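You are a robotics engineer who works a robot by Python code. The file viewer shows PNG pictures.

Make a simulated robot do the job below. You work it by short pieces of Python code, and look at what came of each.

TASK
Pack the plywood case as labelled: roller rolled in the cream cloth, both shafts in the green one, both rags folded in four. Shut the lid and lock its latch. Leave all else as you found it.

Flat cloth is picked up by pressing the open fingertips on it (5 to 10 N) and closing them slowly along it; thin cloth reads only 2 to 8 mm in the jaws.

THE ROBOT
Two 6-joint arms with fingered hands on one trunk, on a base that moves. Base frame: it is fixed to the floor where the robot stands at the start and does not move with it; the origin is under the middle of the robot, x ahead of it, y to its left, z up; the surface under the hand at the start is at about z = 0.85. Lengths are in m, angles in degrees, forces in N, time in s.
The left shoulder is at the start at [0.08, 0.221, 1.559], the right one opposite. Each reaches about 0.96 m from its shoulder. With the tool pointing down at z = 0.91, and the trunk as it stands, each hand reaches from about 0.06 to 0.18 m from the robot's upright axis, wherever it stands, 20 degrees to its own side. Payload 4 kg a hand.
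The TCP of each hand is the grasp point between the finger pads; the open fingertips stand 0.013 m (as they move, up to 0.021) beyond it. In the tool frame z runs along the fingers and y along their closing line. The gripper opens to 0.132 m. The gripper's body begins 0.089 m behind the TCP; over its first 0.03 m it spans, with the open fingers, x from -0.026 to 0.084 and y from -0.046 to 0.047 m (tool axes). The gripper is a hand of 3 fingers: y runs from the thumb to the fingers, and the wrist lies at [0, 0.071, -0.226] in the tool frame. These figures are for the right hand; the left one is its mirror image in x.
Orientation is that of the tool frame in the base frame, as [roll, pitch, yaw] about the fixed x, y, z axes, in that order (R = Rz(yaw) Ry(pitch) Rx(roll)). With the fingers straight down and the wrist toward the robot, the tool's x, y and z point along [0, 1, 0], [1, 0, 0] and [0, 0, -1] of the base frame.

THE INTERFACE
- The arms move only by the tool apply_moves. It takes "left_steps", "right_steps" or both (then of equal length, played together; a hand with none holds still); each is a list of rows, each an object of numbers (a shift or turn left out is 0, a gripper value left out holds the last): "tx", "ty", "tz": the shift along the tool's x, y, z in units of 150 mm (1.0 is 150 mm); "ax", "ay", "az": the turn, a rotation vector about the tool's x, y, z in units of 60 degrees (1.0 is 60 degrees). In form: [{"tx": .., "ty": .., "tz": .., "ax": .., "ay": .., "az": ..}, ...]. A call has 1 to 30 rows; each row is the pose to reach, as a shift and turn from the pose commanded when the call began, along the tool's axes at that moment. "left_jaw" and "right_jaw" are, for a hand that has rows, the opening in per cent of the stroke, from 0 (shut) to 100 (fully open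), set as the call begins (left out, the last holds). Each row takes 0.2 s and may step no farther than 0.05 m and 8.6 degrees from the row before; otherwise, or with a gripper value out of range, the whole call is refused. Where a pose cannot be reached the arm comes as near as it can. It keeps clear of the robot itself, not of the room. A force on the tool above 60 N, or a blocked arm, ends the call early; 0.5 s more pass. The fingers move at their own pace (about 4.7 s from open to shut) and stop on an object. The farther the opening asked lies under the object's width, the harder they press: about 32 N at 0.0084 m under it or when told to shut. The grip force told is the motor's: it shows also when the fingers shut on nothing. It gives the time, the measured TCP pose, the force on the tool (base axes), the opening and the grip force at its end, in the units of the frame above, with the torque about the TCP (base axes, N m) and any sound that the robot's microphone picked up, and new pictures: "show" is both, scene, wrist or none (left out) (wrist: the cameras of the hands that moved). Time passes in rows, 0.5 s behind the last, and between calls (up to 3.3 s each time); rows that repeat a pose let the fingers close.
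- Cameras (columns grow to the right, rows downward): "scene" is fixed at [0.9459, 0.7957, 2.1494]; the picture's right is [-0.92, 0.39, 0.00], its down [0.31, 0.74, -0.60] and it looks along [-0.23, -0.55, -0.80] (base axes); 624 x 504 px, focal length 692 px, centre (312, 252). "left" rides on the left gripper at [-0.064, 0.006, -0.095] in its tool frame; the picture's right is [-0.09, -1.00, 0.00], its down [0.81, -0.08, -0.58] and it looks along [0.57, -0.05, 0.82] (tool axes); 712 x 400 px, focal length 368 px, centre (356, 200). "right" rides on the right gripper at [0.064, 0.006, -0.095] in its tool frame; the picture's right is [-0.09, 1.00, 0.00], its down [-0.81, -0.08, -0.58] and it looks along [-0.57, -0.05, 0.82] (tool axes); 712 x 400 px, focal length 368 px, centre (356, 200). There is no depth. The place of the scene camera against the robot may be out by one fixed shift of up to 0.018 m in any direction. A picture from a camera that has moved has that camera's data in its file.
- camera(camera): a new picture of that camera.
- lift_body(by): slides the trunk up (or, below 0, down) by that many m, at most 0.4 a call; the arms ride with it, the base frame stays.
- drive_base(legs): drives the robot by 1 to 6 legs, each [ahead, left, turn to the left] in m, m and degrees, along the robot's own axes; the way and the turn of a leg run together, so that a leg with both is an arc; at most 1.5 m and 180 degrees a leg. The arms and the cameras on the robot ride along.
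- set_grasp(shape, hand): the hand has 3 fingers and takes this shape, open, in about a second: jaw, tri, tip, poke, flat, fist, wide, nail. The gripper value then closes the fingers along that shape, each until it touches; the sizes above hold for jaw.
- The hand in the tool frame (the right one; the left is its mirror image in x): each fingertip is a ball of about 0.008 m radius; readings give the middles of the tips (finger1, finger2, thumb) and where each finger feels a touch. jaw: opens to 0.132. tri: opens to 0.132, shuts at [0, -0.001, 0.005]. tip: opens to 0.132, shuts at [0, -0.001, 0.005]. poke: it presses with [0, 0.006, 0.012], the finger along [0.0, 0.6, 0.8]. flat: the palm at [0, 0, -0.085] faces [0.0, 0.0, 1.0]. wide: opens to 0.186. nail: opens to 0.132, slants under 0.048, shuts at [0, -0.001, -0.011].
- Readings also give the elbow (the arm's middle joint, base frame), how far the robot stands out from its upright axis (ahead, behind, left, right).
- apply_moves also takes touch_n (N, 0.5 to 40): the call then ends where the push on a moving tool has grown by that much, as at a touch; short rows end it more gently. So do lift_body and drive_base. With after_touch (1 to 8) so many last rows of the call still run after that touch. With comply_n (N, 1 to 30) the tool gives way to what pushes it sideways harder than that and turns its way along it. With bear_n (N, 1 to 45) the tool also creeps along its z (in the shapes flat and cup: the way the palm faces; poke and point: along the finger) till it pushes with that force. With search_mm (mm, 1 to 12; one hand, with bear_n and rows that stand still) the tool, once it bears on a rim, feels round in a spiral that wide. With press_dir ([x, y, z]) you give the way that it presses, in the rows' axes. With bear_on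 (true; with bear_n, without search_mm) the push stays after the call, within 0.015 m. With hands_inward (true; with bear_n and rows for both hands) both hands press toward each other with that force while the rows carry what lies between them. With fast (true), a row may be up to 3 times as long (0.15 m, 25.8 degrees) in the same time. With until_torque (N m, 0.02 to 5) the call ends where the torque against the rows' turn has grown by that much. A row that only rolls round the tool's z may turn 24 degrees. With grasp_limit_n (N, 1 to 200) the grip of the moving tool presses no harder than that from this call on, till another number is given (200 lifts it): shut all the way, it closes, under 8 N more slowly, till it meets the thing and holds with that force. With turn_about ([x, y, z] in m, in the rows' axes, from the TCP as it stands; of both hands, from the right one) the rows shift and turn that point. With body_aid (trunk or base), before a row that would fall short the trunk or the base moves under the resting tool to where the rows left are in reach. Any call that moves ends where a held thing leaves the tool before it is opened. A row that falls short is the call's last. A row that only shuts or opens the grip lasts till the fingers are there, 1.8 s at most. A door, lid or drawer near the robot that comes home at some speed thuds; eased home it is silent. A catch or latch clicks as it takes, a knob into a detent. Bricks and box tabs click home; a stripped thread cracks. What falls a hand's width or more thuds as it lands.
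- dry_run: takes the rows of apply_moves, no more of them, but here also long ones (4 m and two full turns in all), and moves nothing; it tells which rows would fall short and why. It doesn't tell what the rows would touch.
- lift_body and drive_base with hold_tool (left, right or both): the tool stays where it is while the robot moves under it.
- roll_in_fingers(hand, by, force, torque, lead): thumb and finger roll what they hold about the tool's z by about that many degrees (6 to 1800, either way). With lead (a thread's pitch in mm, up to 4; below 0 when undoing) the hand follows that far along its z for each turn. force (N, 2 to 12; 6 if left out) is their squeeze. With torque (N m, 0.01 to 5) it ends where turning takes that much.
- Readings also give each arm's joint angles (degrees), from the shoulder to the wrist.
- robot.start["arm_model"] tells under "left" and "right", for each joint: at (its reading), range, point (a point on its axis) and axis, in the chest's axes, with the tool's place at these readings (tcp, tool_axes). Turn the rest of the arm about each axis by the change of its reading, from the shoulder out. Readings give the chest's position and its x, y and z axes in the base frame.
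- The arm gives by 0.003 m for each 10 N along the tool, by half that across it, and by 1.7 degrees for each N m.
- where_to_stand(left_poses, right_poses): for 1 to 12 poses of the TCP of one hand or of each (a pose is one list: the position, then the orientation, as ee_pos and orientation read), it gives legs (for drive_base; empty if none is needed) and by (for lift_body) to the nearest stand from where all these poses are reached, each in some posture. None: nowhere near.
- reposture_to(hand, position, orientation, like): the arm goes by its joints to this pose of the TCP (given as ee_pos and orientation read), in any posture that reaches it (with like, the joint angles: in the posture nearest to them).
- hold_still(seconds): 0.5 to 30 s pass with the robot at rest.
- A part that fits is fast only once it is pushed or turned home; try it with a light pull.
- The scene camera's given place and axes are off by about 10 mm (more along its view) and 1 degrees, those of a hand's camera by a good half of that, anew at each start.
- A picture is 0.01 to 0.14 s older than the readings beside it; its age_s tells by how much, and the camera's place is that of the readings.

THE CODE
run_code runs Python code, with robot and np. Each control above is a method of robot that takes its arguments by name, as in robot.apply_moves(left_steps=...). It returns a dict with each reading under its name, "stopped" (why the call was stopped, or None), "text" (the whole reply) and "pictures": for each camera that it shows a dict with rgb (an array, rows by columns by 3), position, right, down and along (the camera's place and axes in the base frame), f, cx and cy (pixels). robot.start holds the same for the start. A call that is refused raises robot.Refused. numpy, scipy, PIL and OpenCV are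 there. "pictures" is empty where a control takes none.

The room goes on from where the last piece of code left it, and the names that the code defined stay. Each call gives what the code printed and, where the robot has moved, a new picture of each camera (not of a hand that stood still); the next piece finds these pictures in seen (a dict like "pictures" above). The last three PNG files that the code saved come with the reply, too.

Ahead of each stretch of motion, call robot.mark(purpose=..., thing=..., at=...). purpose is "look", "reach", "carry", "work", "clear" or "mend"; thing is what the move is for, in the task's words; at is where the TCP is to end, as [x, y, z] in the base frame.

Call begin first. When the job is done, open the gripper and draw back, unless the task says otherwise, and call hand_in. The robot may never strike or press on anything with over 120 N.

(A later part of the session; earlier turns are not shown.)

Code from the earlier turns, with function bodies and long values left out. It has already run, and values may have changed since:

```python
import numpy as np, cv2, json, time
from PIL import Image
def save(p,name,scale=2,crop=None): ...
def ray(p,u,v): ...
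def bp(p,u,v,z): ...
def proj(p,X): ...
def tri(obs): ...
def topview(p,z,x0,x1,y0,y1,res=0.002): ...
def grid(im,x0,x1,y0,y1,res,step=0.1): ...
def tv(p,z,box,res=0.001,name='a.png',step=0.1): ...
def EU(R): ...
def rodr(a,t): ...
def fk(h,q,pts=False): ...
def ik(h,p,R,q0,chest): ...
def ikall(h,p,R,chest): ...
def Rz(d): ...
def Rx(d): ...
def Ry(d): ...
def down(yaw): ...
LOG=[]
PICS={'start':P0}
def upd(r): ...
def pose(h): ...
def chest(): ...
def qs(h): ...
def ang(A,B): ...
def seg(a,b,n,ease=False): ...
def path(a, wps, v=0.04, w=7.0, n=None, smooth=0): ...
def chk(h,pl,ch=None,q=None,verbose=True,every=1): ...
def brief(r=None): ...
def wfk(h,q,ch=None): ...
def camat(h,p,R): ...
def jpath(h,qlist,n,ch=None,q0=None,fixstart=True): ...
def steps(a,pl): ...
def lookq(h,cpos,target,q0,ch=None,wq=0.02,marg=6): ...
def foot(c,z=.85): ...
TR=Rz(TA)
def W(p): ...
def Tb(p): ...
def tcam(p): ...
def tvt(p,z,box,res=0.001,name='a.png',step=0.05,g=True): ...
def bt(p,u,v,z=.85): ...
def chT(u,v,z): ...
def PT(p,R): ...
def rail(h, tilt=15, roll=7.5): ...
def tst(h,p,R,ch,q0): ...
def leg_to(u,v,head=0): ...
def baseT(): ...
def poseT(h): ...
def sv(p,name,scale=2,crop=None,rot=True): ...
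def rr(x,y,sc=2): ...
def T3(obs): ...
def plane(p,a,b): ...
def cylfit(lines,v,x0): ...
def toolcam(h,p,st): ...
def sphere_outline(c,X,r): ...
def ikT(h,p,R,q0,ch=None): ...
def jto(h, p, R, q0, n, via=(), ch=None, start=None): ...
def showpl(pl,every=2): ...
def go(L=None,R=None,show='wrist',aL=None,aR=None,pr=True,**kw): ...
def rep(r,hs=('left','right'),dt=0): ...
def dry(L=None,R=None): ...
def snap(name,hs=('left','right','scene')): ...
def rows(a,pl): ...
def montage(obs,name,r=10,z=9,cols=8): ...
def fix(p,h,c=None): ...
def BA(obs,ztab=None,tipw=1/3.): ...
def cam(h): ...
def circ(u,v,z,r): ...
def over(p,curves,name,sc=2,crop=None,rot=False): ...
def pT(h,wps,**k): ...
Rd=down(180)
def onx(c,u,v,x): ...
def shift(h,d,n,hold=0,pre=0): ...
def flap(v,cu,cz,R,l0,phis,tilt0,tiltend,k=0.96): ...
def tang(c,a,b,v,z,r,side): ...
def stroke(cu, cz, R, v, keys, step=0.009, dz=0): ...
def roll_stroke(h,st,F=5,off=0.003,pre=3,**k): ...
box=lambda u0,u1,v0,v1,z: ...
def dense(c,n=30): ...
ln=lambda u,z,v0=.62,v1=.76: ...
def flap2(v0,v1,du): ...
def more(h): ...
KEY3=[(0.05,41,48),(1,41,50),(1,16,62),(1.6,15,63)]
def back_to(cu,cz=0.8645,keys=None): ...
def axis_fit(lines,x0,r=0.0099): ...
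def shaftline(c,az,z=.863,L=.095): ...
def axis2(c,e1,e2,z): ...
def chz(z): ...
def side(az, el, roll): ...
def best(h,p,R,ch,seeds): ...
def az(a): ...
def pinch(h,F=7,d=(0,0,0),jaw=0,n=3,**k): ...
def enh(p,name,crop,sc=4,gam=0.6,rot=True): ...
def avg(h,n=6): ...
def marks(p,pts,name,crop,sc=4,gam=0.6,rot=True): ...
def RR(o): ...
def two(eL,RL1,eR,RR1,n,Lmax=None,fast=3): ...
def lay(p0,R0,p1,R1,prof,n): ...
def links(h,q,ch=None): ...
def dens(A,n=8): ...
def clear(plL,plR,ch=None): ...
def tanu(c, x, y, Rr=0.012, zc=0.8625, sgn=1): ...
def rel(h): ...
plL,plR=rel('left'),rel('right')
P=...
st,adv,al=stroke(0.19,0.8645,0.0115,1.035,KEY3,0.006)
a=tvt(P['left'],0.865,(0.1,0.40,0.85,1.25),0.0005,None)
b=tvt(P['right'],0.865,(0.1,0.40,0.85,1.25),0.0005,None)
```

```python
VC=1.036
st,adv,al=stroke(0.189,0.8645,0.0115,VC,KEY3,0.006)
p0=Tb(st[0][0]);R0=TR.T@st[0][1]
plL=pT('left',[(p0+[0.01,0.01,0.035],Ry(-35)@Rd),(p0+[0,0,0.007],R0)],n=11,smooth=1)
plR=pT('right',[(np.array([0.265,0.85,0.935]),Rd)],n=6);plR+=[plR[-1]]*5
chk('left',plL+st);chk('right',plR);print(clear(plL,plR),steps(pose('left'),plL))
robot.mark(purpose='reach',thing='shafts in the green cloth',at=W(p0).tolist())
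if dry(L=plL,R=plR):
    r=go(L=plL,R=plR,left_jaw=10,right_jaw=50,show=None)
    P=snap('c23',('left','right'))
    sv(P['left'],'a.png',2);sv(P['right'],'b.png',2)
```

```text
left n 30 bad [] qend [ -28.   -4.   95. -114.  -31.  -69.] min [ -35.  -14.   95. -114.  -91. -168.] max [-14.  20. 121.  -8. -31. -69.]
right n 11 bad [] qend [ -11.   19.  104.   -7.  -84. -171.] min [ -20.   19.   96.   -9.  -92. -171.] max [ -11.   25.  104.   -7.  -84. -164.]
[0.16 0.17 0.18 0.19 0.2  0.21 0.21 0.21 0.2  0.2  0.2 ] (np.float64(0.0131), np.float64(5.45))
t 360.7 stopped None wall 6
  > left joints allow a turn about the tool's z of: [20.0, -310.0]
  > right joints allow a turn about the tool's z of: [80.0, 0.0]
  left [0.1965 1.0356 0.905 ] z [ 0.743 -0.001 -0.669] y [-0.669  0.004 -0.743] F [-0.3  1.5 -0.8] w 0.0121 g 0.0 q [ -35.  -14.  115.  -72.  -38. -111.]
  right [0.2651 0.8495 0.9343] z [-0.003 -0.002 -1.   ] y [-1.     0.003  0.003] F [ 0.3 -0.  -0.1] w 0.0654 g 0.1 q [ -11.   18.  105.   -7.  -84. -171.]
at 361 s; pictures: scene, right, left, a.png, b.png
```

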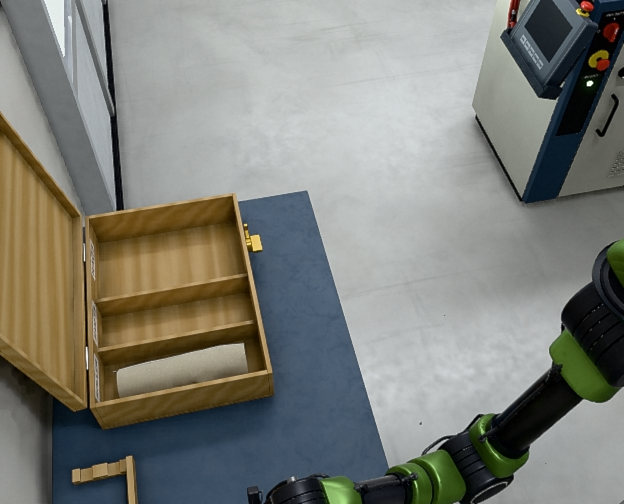

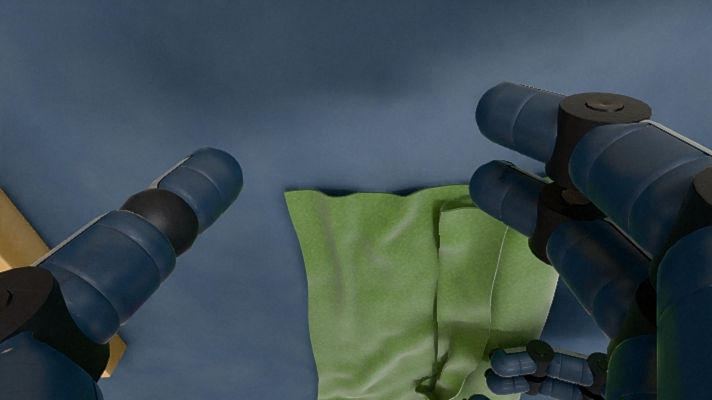

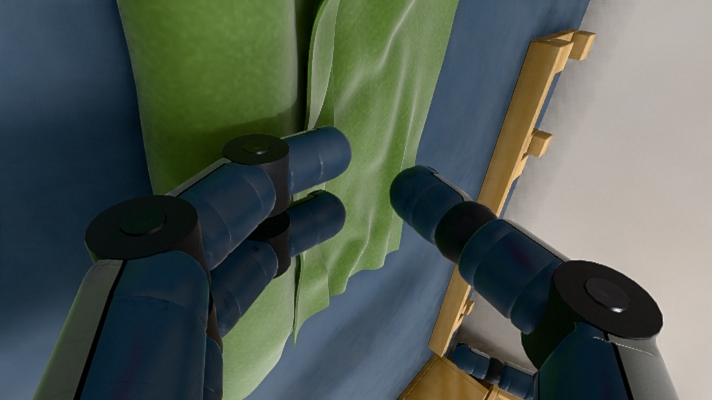

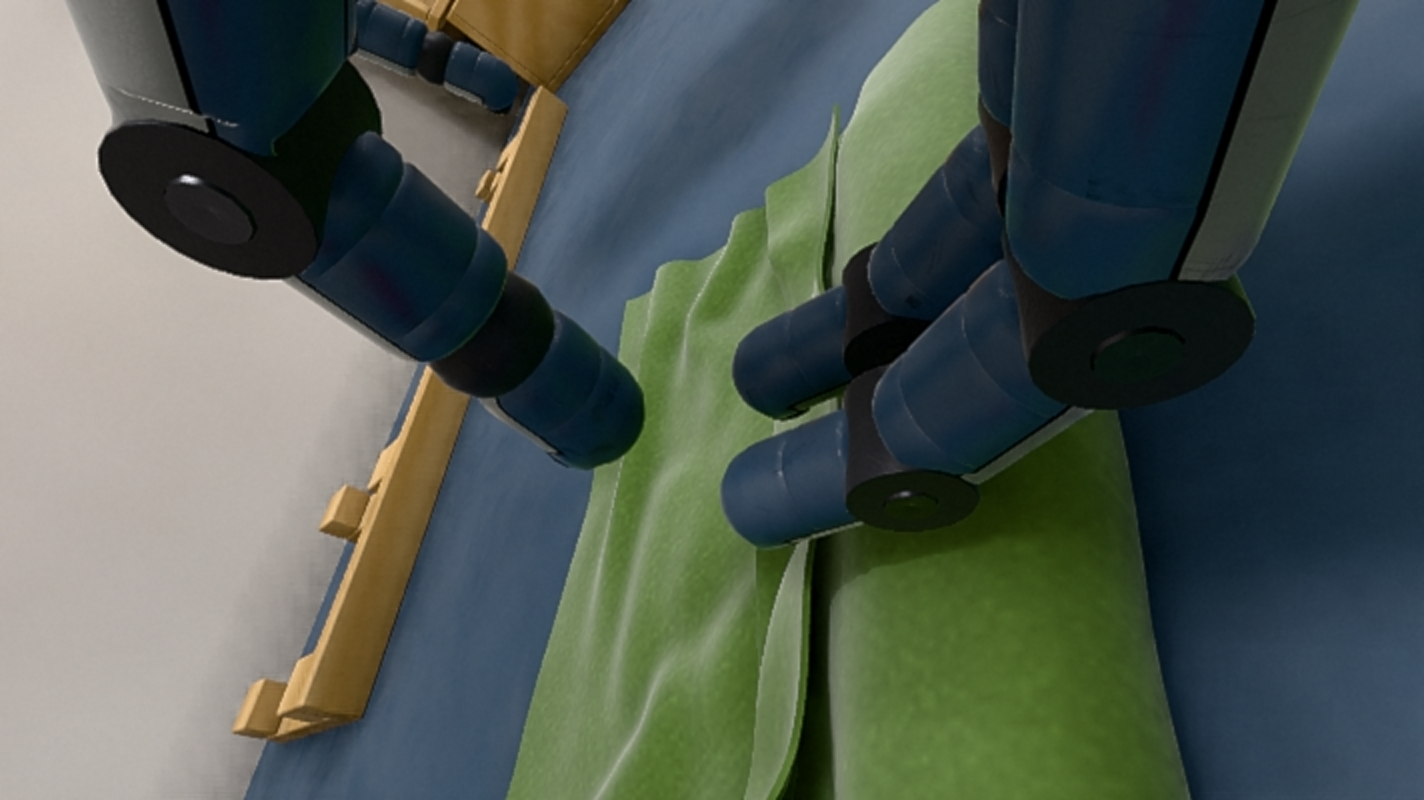

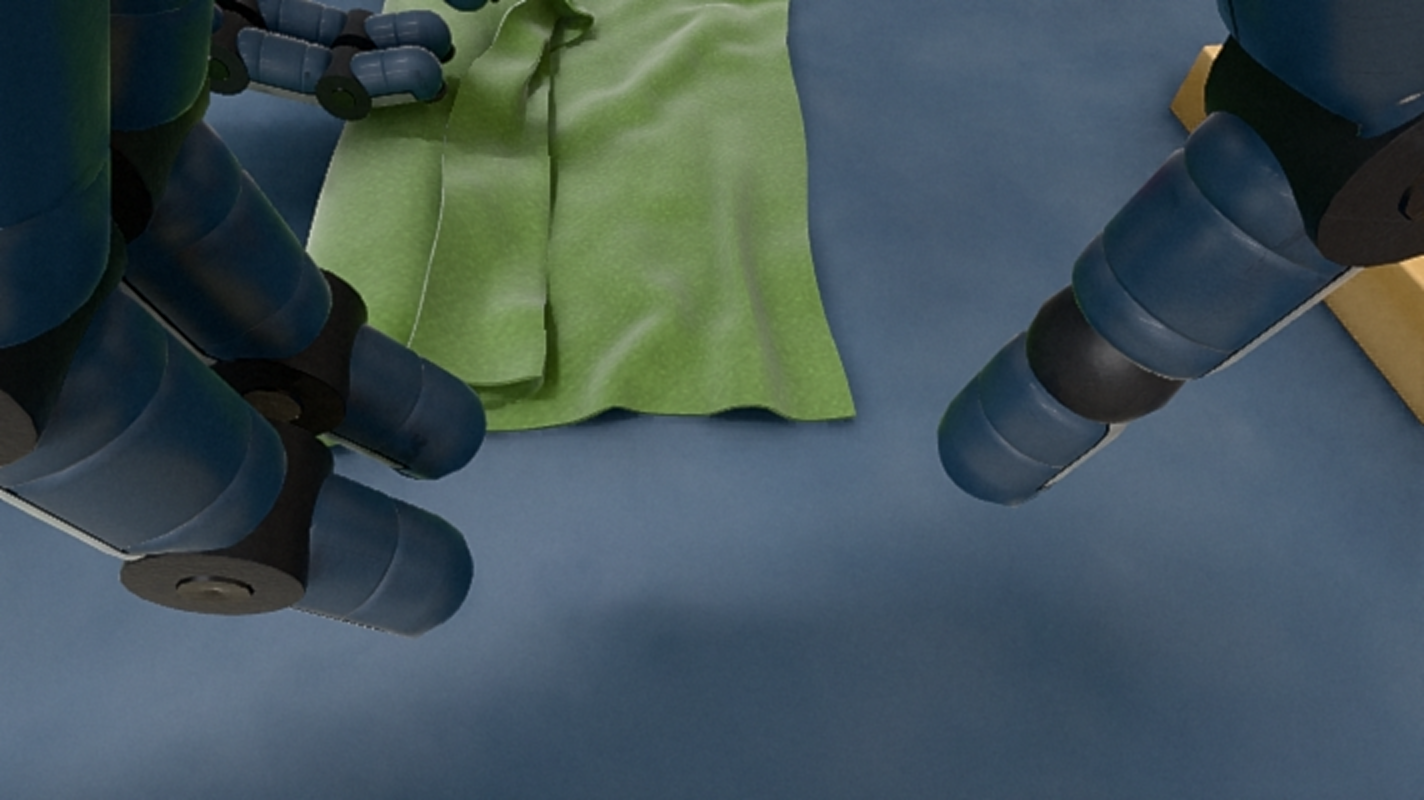

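```python
print([tanu(P['left'],*a,sgn=-1) for a in [(833,780),(830,620),(836,220)]],[tanu(P['left'],*a) for a in [(1187,790),(1140,560),(1117,420)]],[tanu(P['right'],*a) for a in [(310,240),(342,130)]])
Q=PICS['s25'];sv(Q['left'],'a.png',2);sv(Q['right'],'b.png',2);sv(PICS['s26']['right'],'c.png',2)
```

```text
[(np.float64(0.1895), 1.081), (np.float64(0.1898), 1.056), (np.float64(0.1871), 0.954)] [(np.float64(0.1678), 1.085), (np.float64(0.1663), 1.058), (np.float64(0.1644), 1.037)] [(np.float64(0.1682), 0.981), (np.float64(0.1676), 1.038)]
at 361 s; pictures: a.png, b.png, c.png
```

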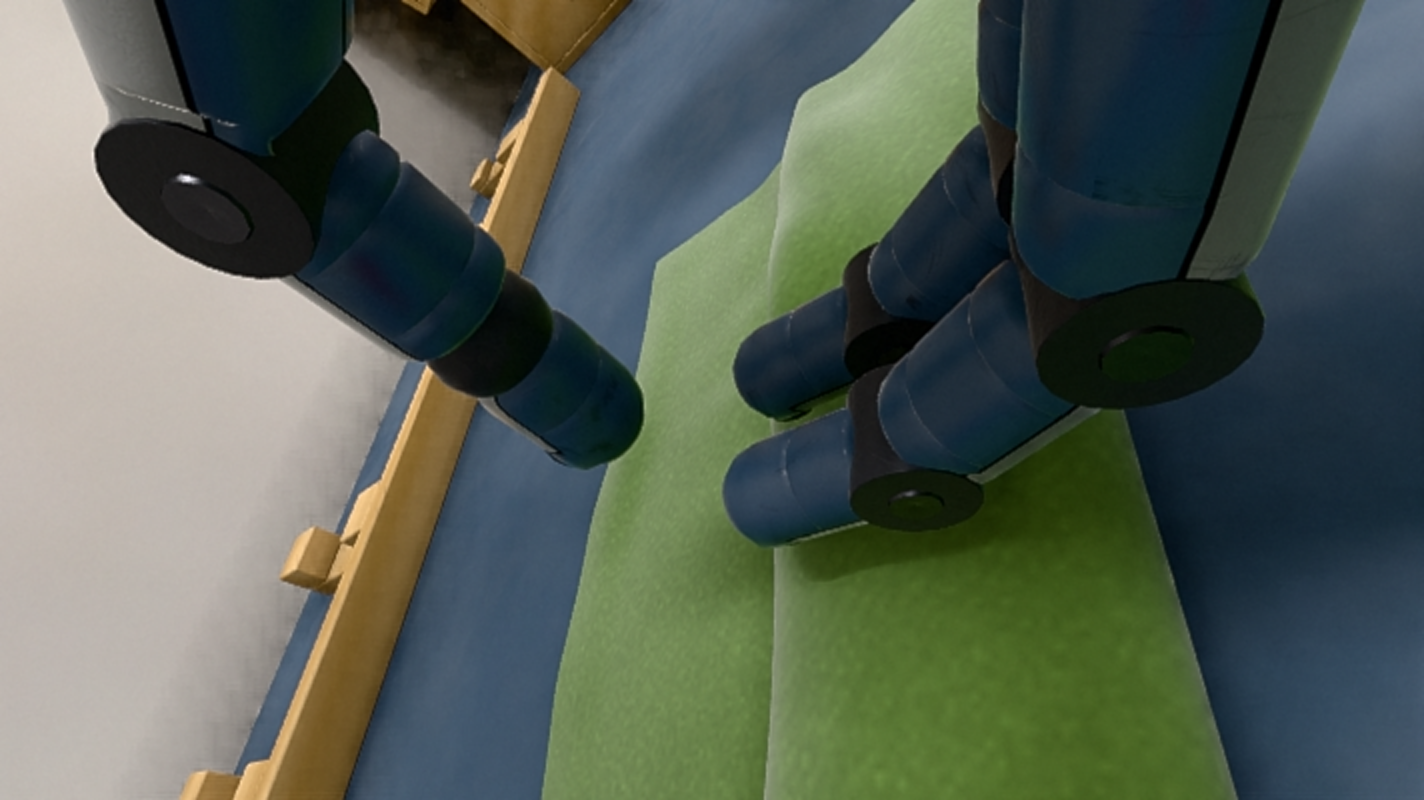

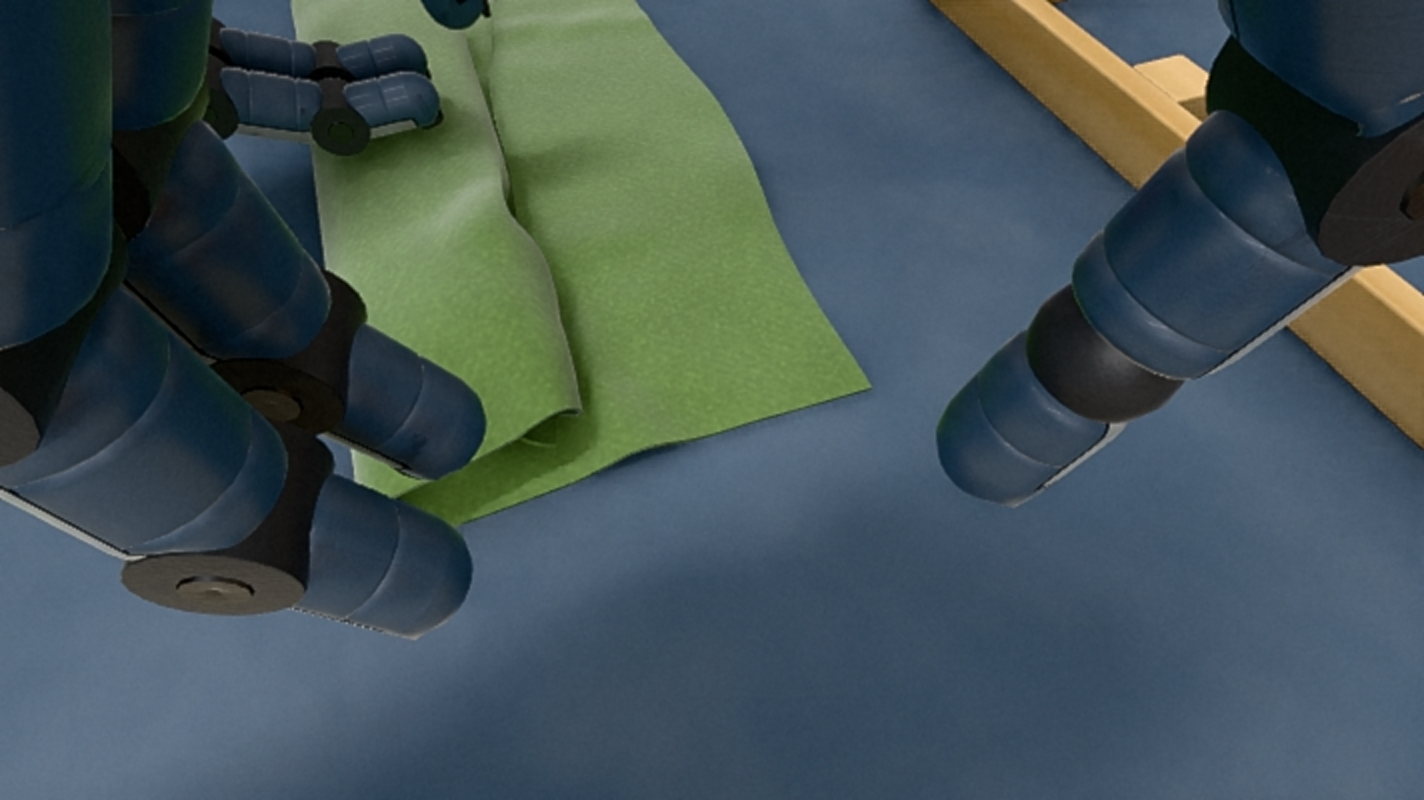

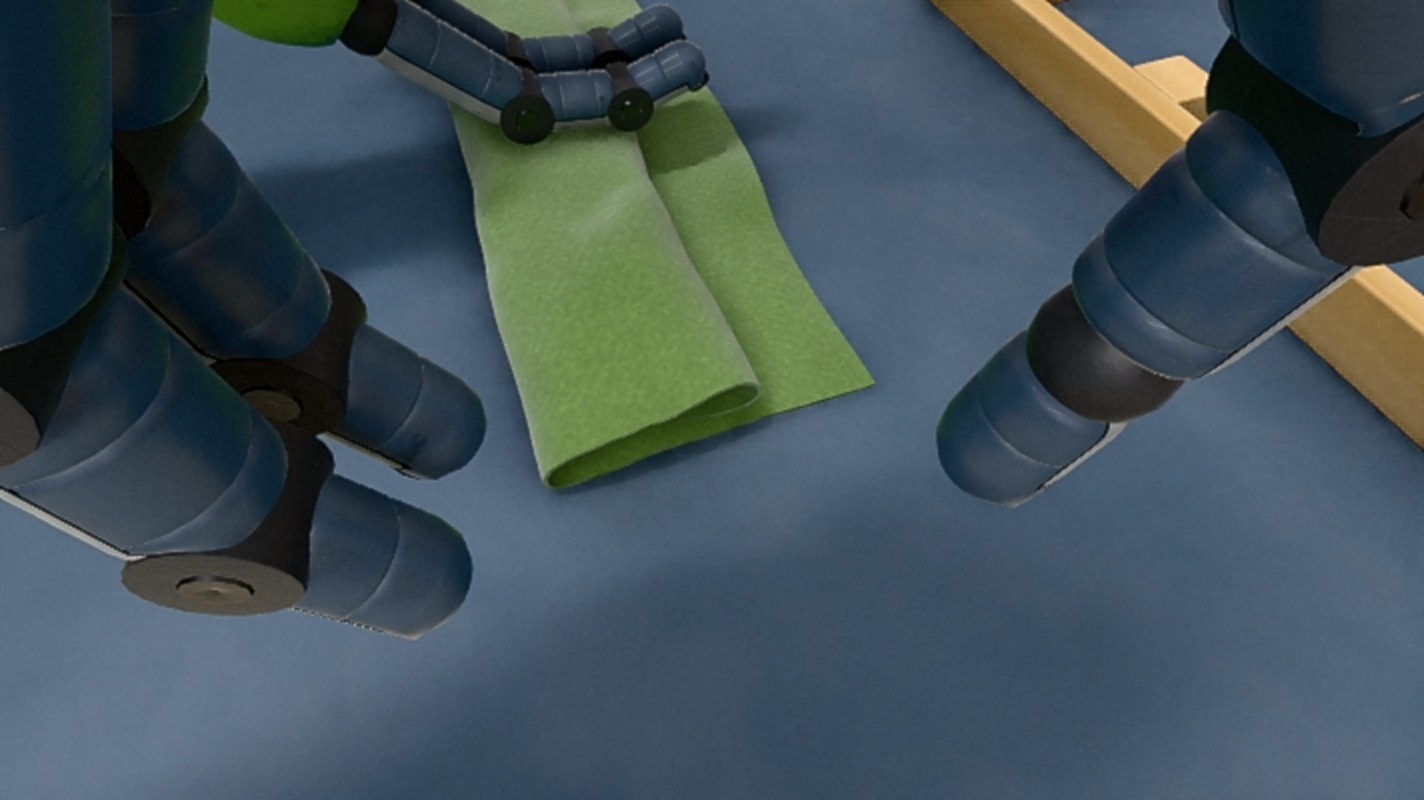

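```python
robot.mark(purpose='work',thing='shafts in the green cloth',at=st[-1][0].tolist())
r=roll_stroke('left',st,F=11,off=0.003,pre=3,show=None)
P=snap('c24',('left','right'))
sv(P['left'],'a.png',2); sv(P['right'],'b.png',2)
```

```text
t 365.4 stopped None wall 86
  > left joints allow a turn about the tool's z of: [30.0, -310.0]
  left [0.2862 1.0362 0.9012] z [ 0.885  0.004 -0.466] y [-0.466  0.004 -0.885] F [-3.   1.8  6.9] w 0.013 g 0.1 q [ -28.   -4.   96. -112.  -31.  -72.]
nominal end [0.2887 1.036  0.9007]
at 366 s; pictures: scene, left, a.png, b.png
```

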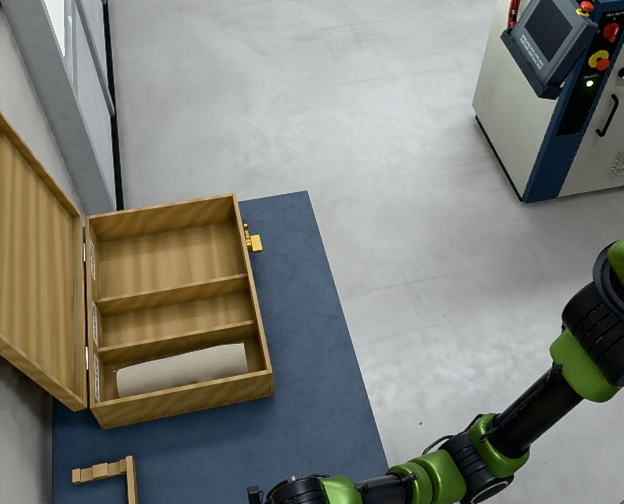

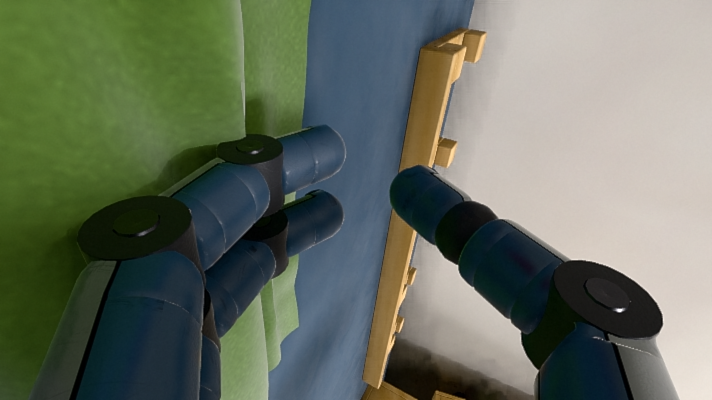

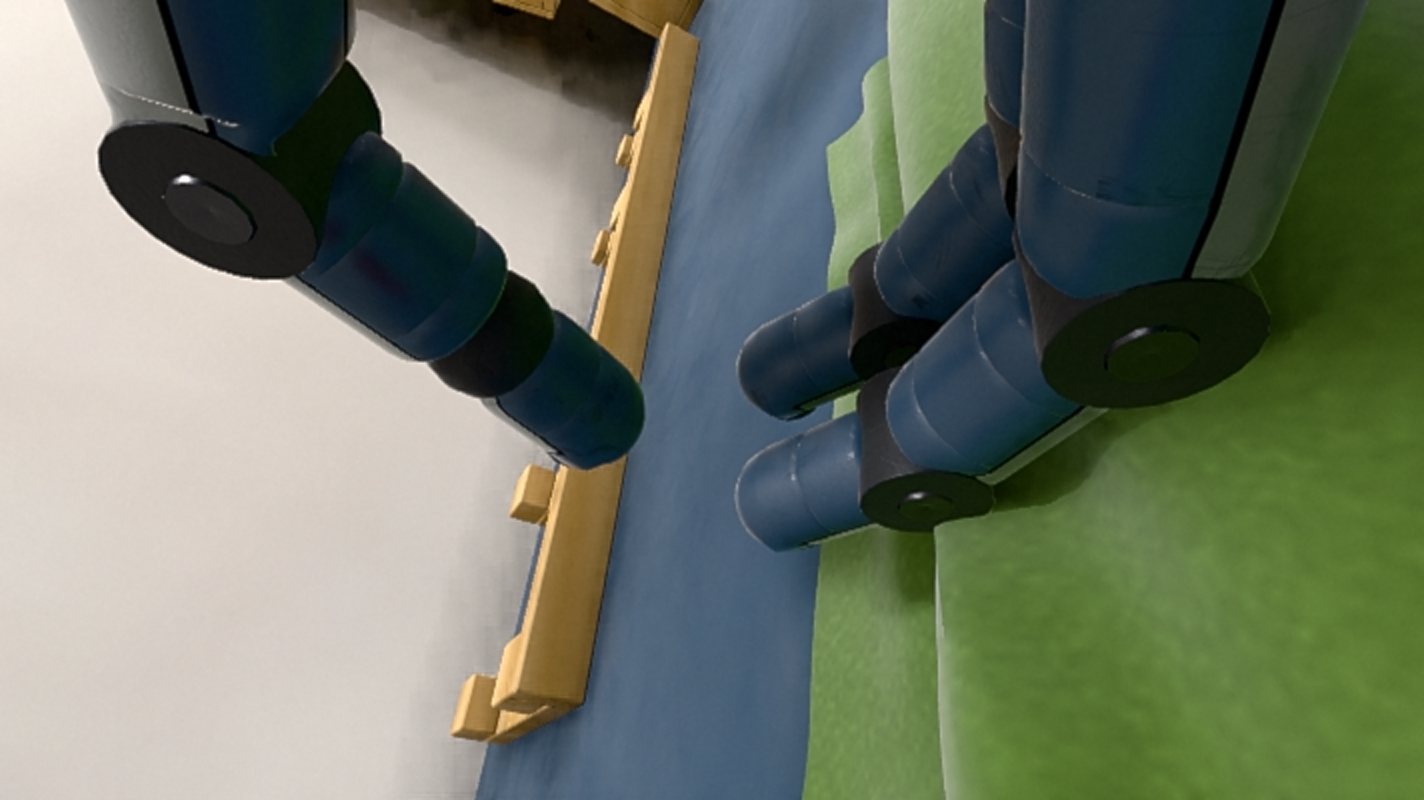

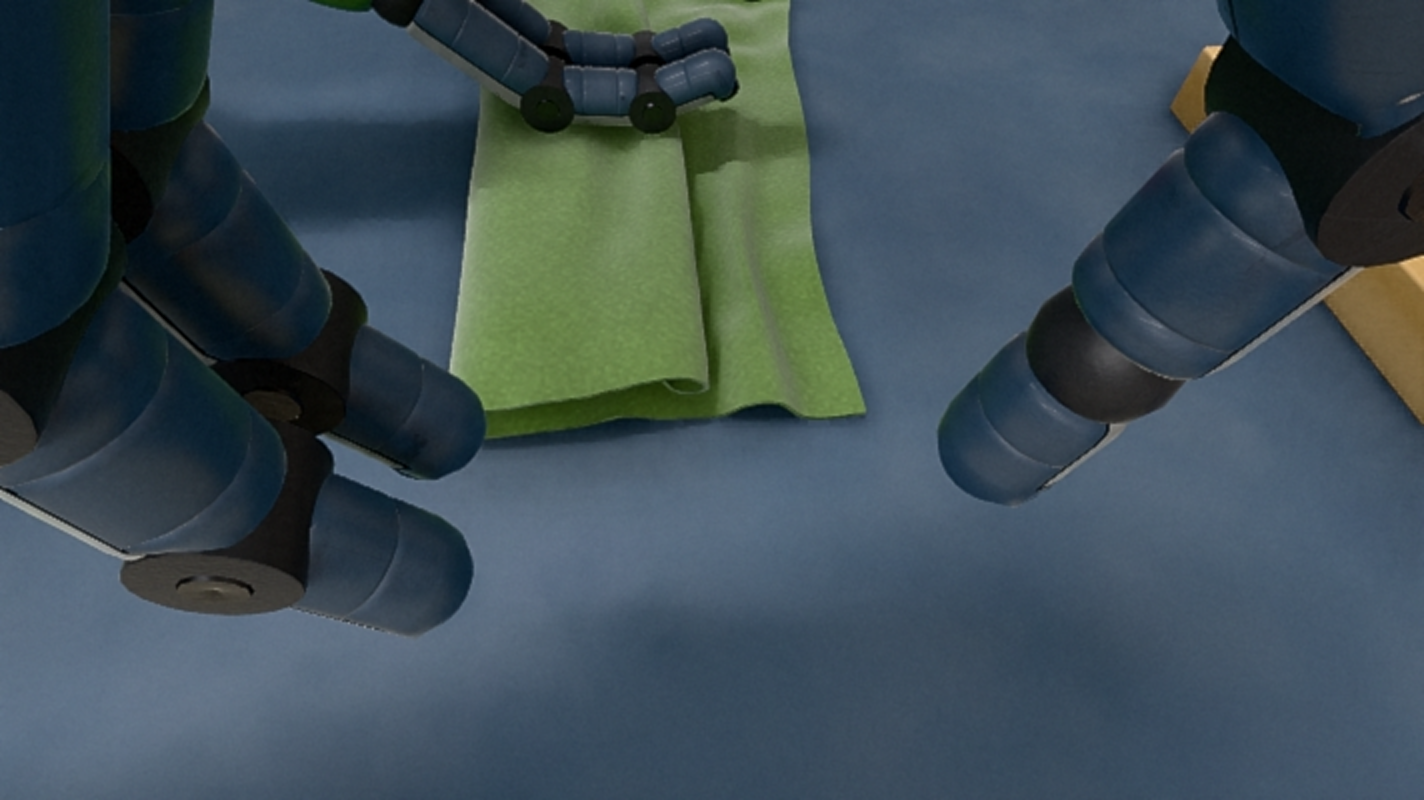

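```python
ua=[tanu(P['right'],*a) for a in [(451,370),(474,150),(482,100)]];print(ua,[bt(P['right'],*rr(*a),0.862) for a in [(708,380),(682,140)]])
def back2(cu,cz=0.8645,keys=None):
    st,adv,al=stroke(cu,cz,0.0115,VC,keys or KEY3,0.006)
    p0=Tb(st[0][0]);R0=TR.T@st[0][1];p,R=poseT('left')
    pl=pT('left',[(p+[0.0,0,0.005],R)],n=1);pl+=path(pl[-1],[PT(p+[0.0,0,0.02],R)],n=1)
    pl+=path(pl[-1],[PT(p0+[0.004,0,0.02],R0)],n=3)
    pl+=path(pl[-1],[PT(p0+[0,0,0.007],R0)],n=2)
    return st,pl
cu=ua[1][0]+0.0215;print(cu)
st,pl=back2(cu,0.866)
robot.mark(purpose='reach',thing='shafts in the green cloth',at=pl[-1][0].tolist())
if 0.225<cu<0.25 and dry(L=pl):
    r=go(L=pl,show=None)
    P=snap('c25',('left','right'))
    sv(P['left'],'a.png',2);sv(P['right'],'b.png',2)
```

```text
[(np.float64(0.2142), 0.926), (np.float64(0.2125), 1.023), (np.float64(0.213), 1.053)] [array([0.2705, 0.9156, 0.862 ]), array([0.2721, 1.0221, 0.862 ])]
0.23399999999999999
t 367.6 stopped None wall 24
  > left joints allow a turn about the tool's z of: [10.0, -320.0]
  left [0.2424 1.0363 0.9044] z [ 0.754 -0.004 -0.657] y [-0.657  0.001 -0.754] F [-0.3  2.  -1.1] w 0.013 g 0.2 q [ -31.   -8.  110.  -71.  -33. -112.]
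at 368 s; pictures: scene, left, a.png, b.png
```

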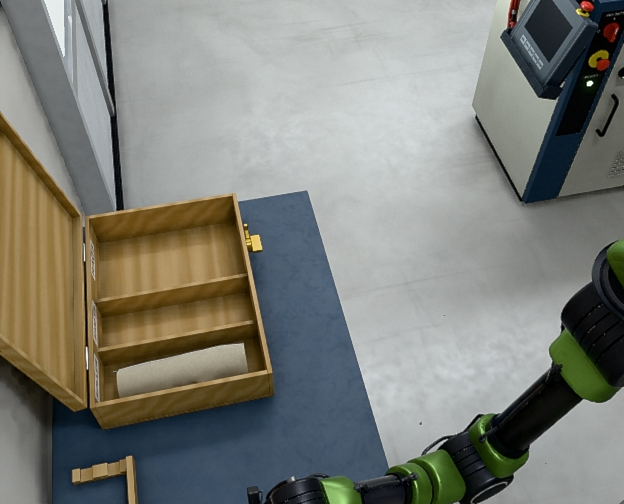

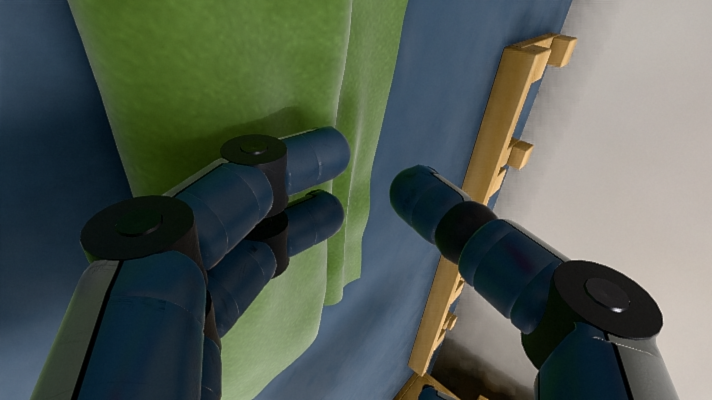

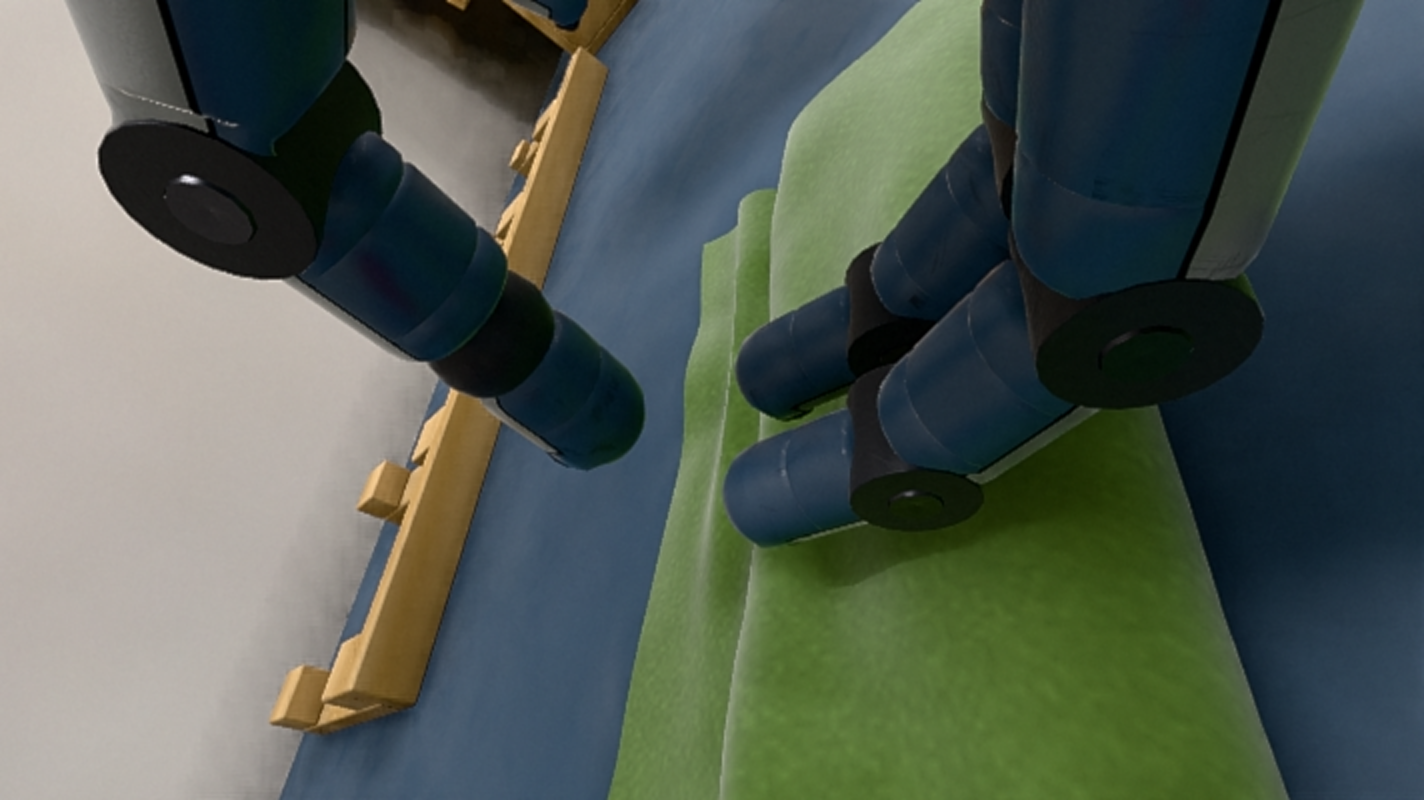

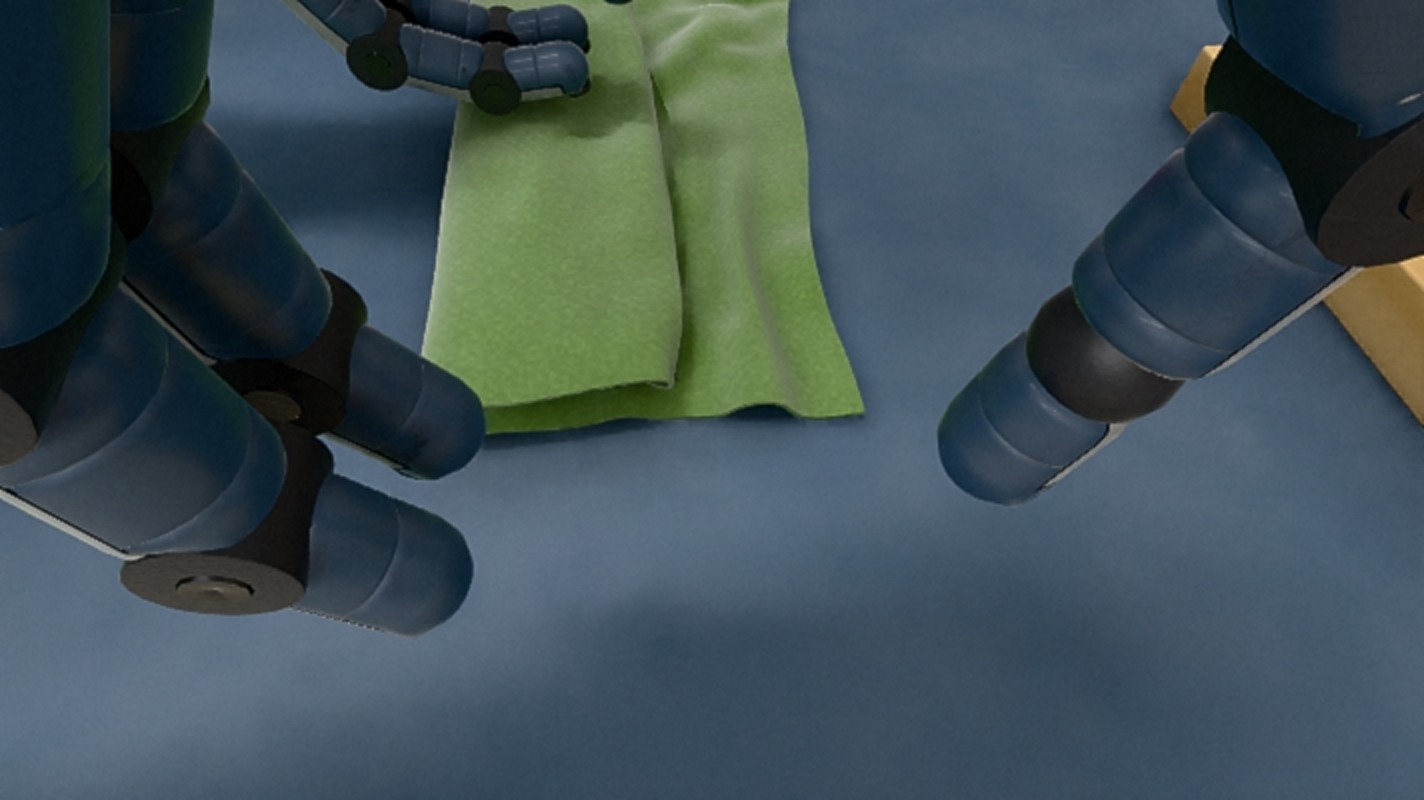

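```python
print([tanu(P['right'],*a) for a in [(423,355),(450,150)]],[tanu(P['left'],*a) for a in [(1285,790),(1160,420)]])
st,adv,al=stroke(0.231,0.866,0.0115,VC,KEY3,0.006)
robot.mark(purpose='work',thing='shafts in the green cloth',at=st[-1][0].tolist())
r=roll_stroke('left',st,F=11,off=0.003,pre=3,show=None)
P=snap('c26',('left','right'))
sv(P['left'],'a.png',2); sv(P['right'],'b.png',2)
```

```text
[(np.float64(0.207), 0.931), (np.float64(0.2052), 1.023)] [(np.float64(0.2046), 1.086), (np.float64(0.2052), 1.041)]
t 372.9 stopped None wall 92
  > left joints allow a turn about the tool's z of: [20.0, -310.0]
  left [0.3289 1.0361 0.9016] z [ 0.888  0.001 -0.46 ] y [-0.46  -0.002 -0.888] F [-0.8  1.9  4.4] w 0.0121 g 0.1 q [ -25.    1.   90. -115.  -28.  -68.]
nominal end [0.3307 1.036  0.9022]
at 373 s; pictures: scene, left, a.png, b.png
```

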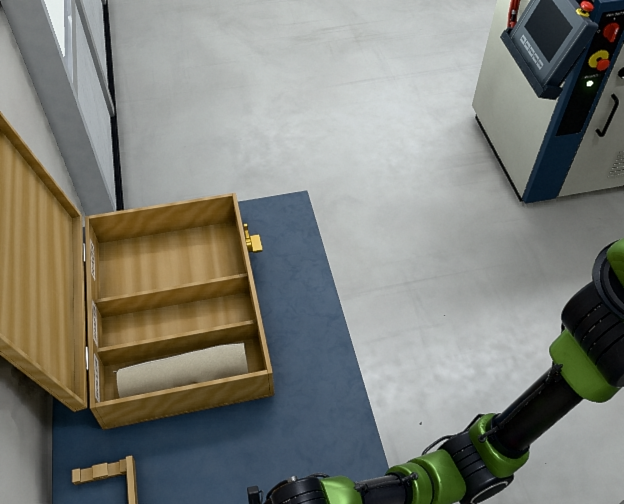

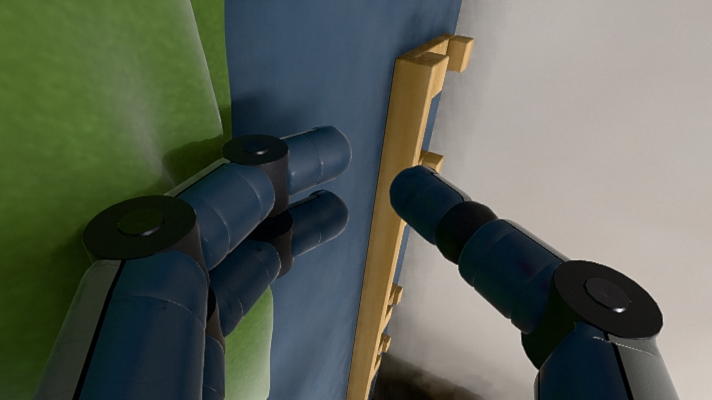

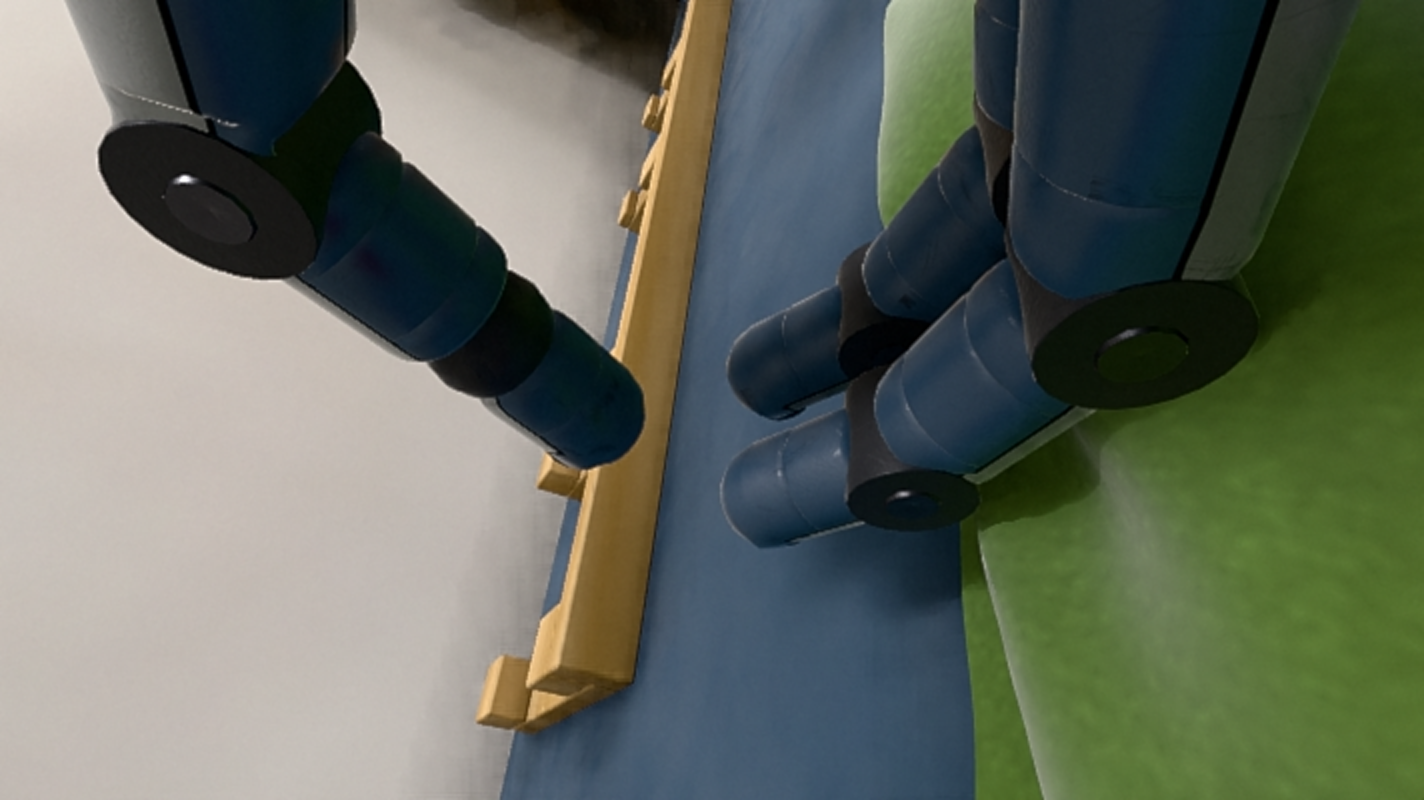

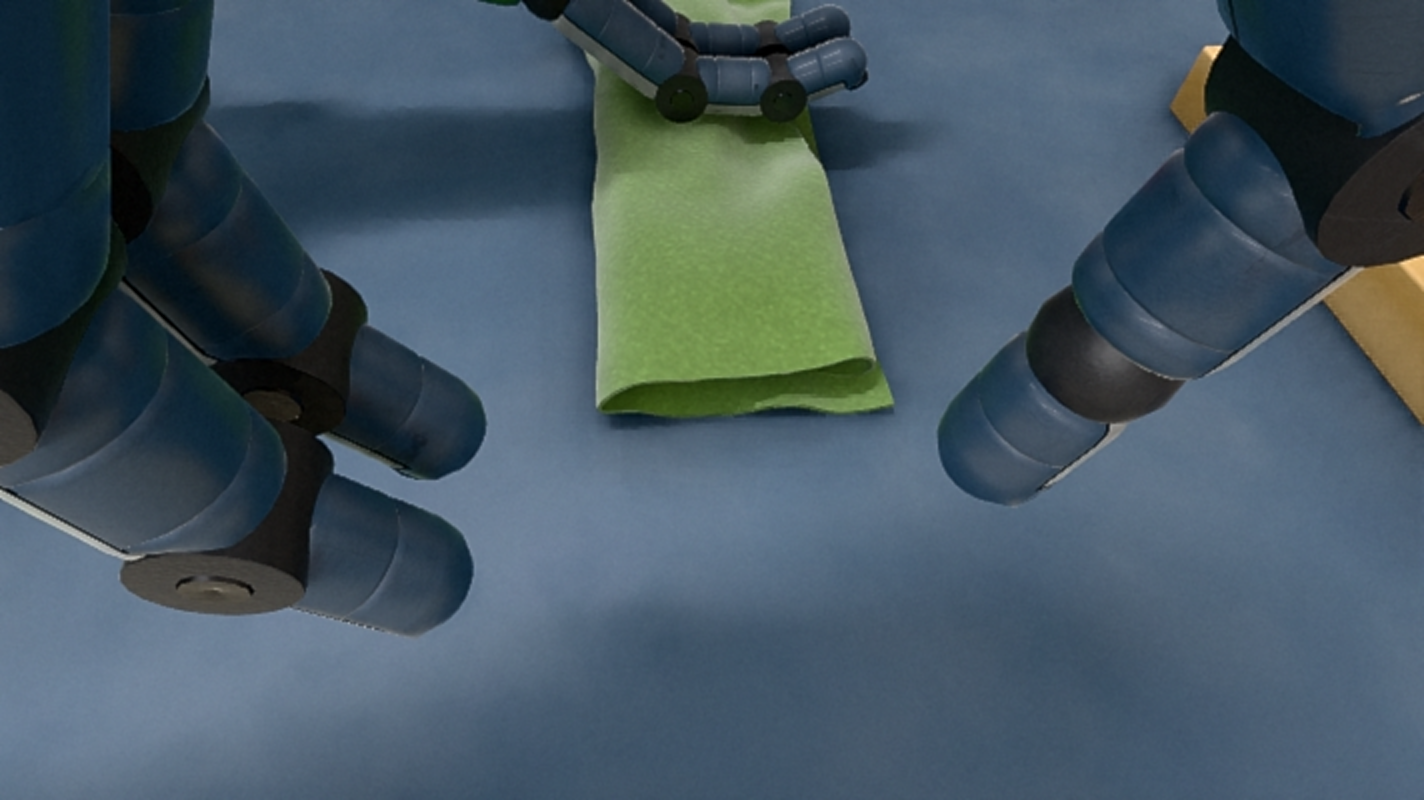

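```python
ua=[tanu(P['right'],*a) for a in [(598,330),(594,200),(595,110)]];print(ua,[bt(P['right'],*rr(*a),0.864) for a in [(875,358),(822,160)]],bt(P['right'],*rr(893,407),0.852))
cu=ua[2][0]+0.021;print(cu)
st,pl=back2(cu,0.866)
robot.mark(purpose='reach',thing='shafts in the green cloth',at=pl[-1][0].tolist())
if 0.265<cu<0.295 and dry(L=pl):
    r=go(L=pl,show=None)
    P=snap('c27',('left','right'))
    sv(P['left'],'a.png',2);sv(P['right'],'b.png',2)
```

```text
[(np.float64(0.2538), 0.935), (np.float64(0.2533), 0.992), (np.float64(0.2542), 1.042)] [array([0.3168, 0.9166, 0.864 ]), array([0.3188, 1.003 , 0.864 ])] [0.3222 0.9081 0.852 ]
0.2752
t 374.7 stopped None wall 14
  > left joints allow a turn about the tool's z of: [10.0, -320.0]
  left [0.283  1.0359 0.9047] z [ 0.748 -0.005 -0.664] y [-0.664 -0.003 -0.748] F [-1.   1.4 -0.6] w 0.0121 g 0.2 q [ -27.   -3.  104.  -67.  -30. -115.]
at 375 s; pictures: scene, left, a.png, b.png
```

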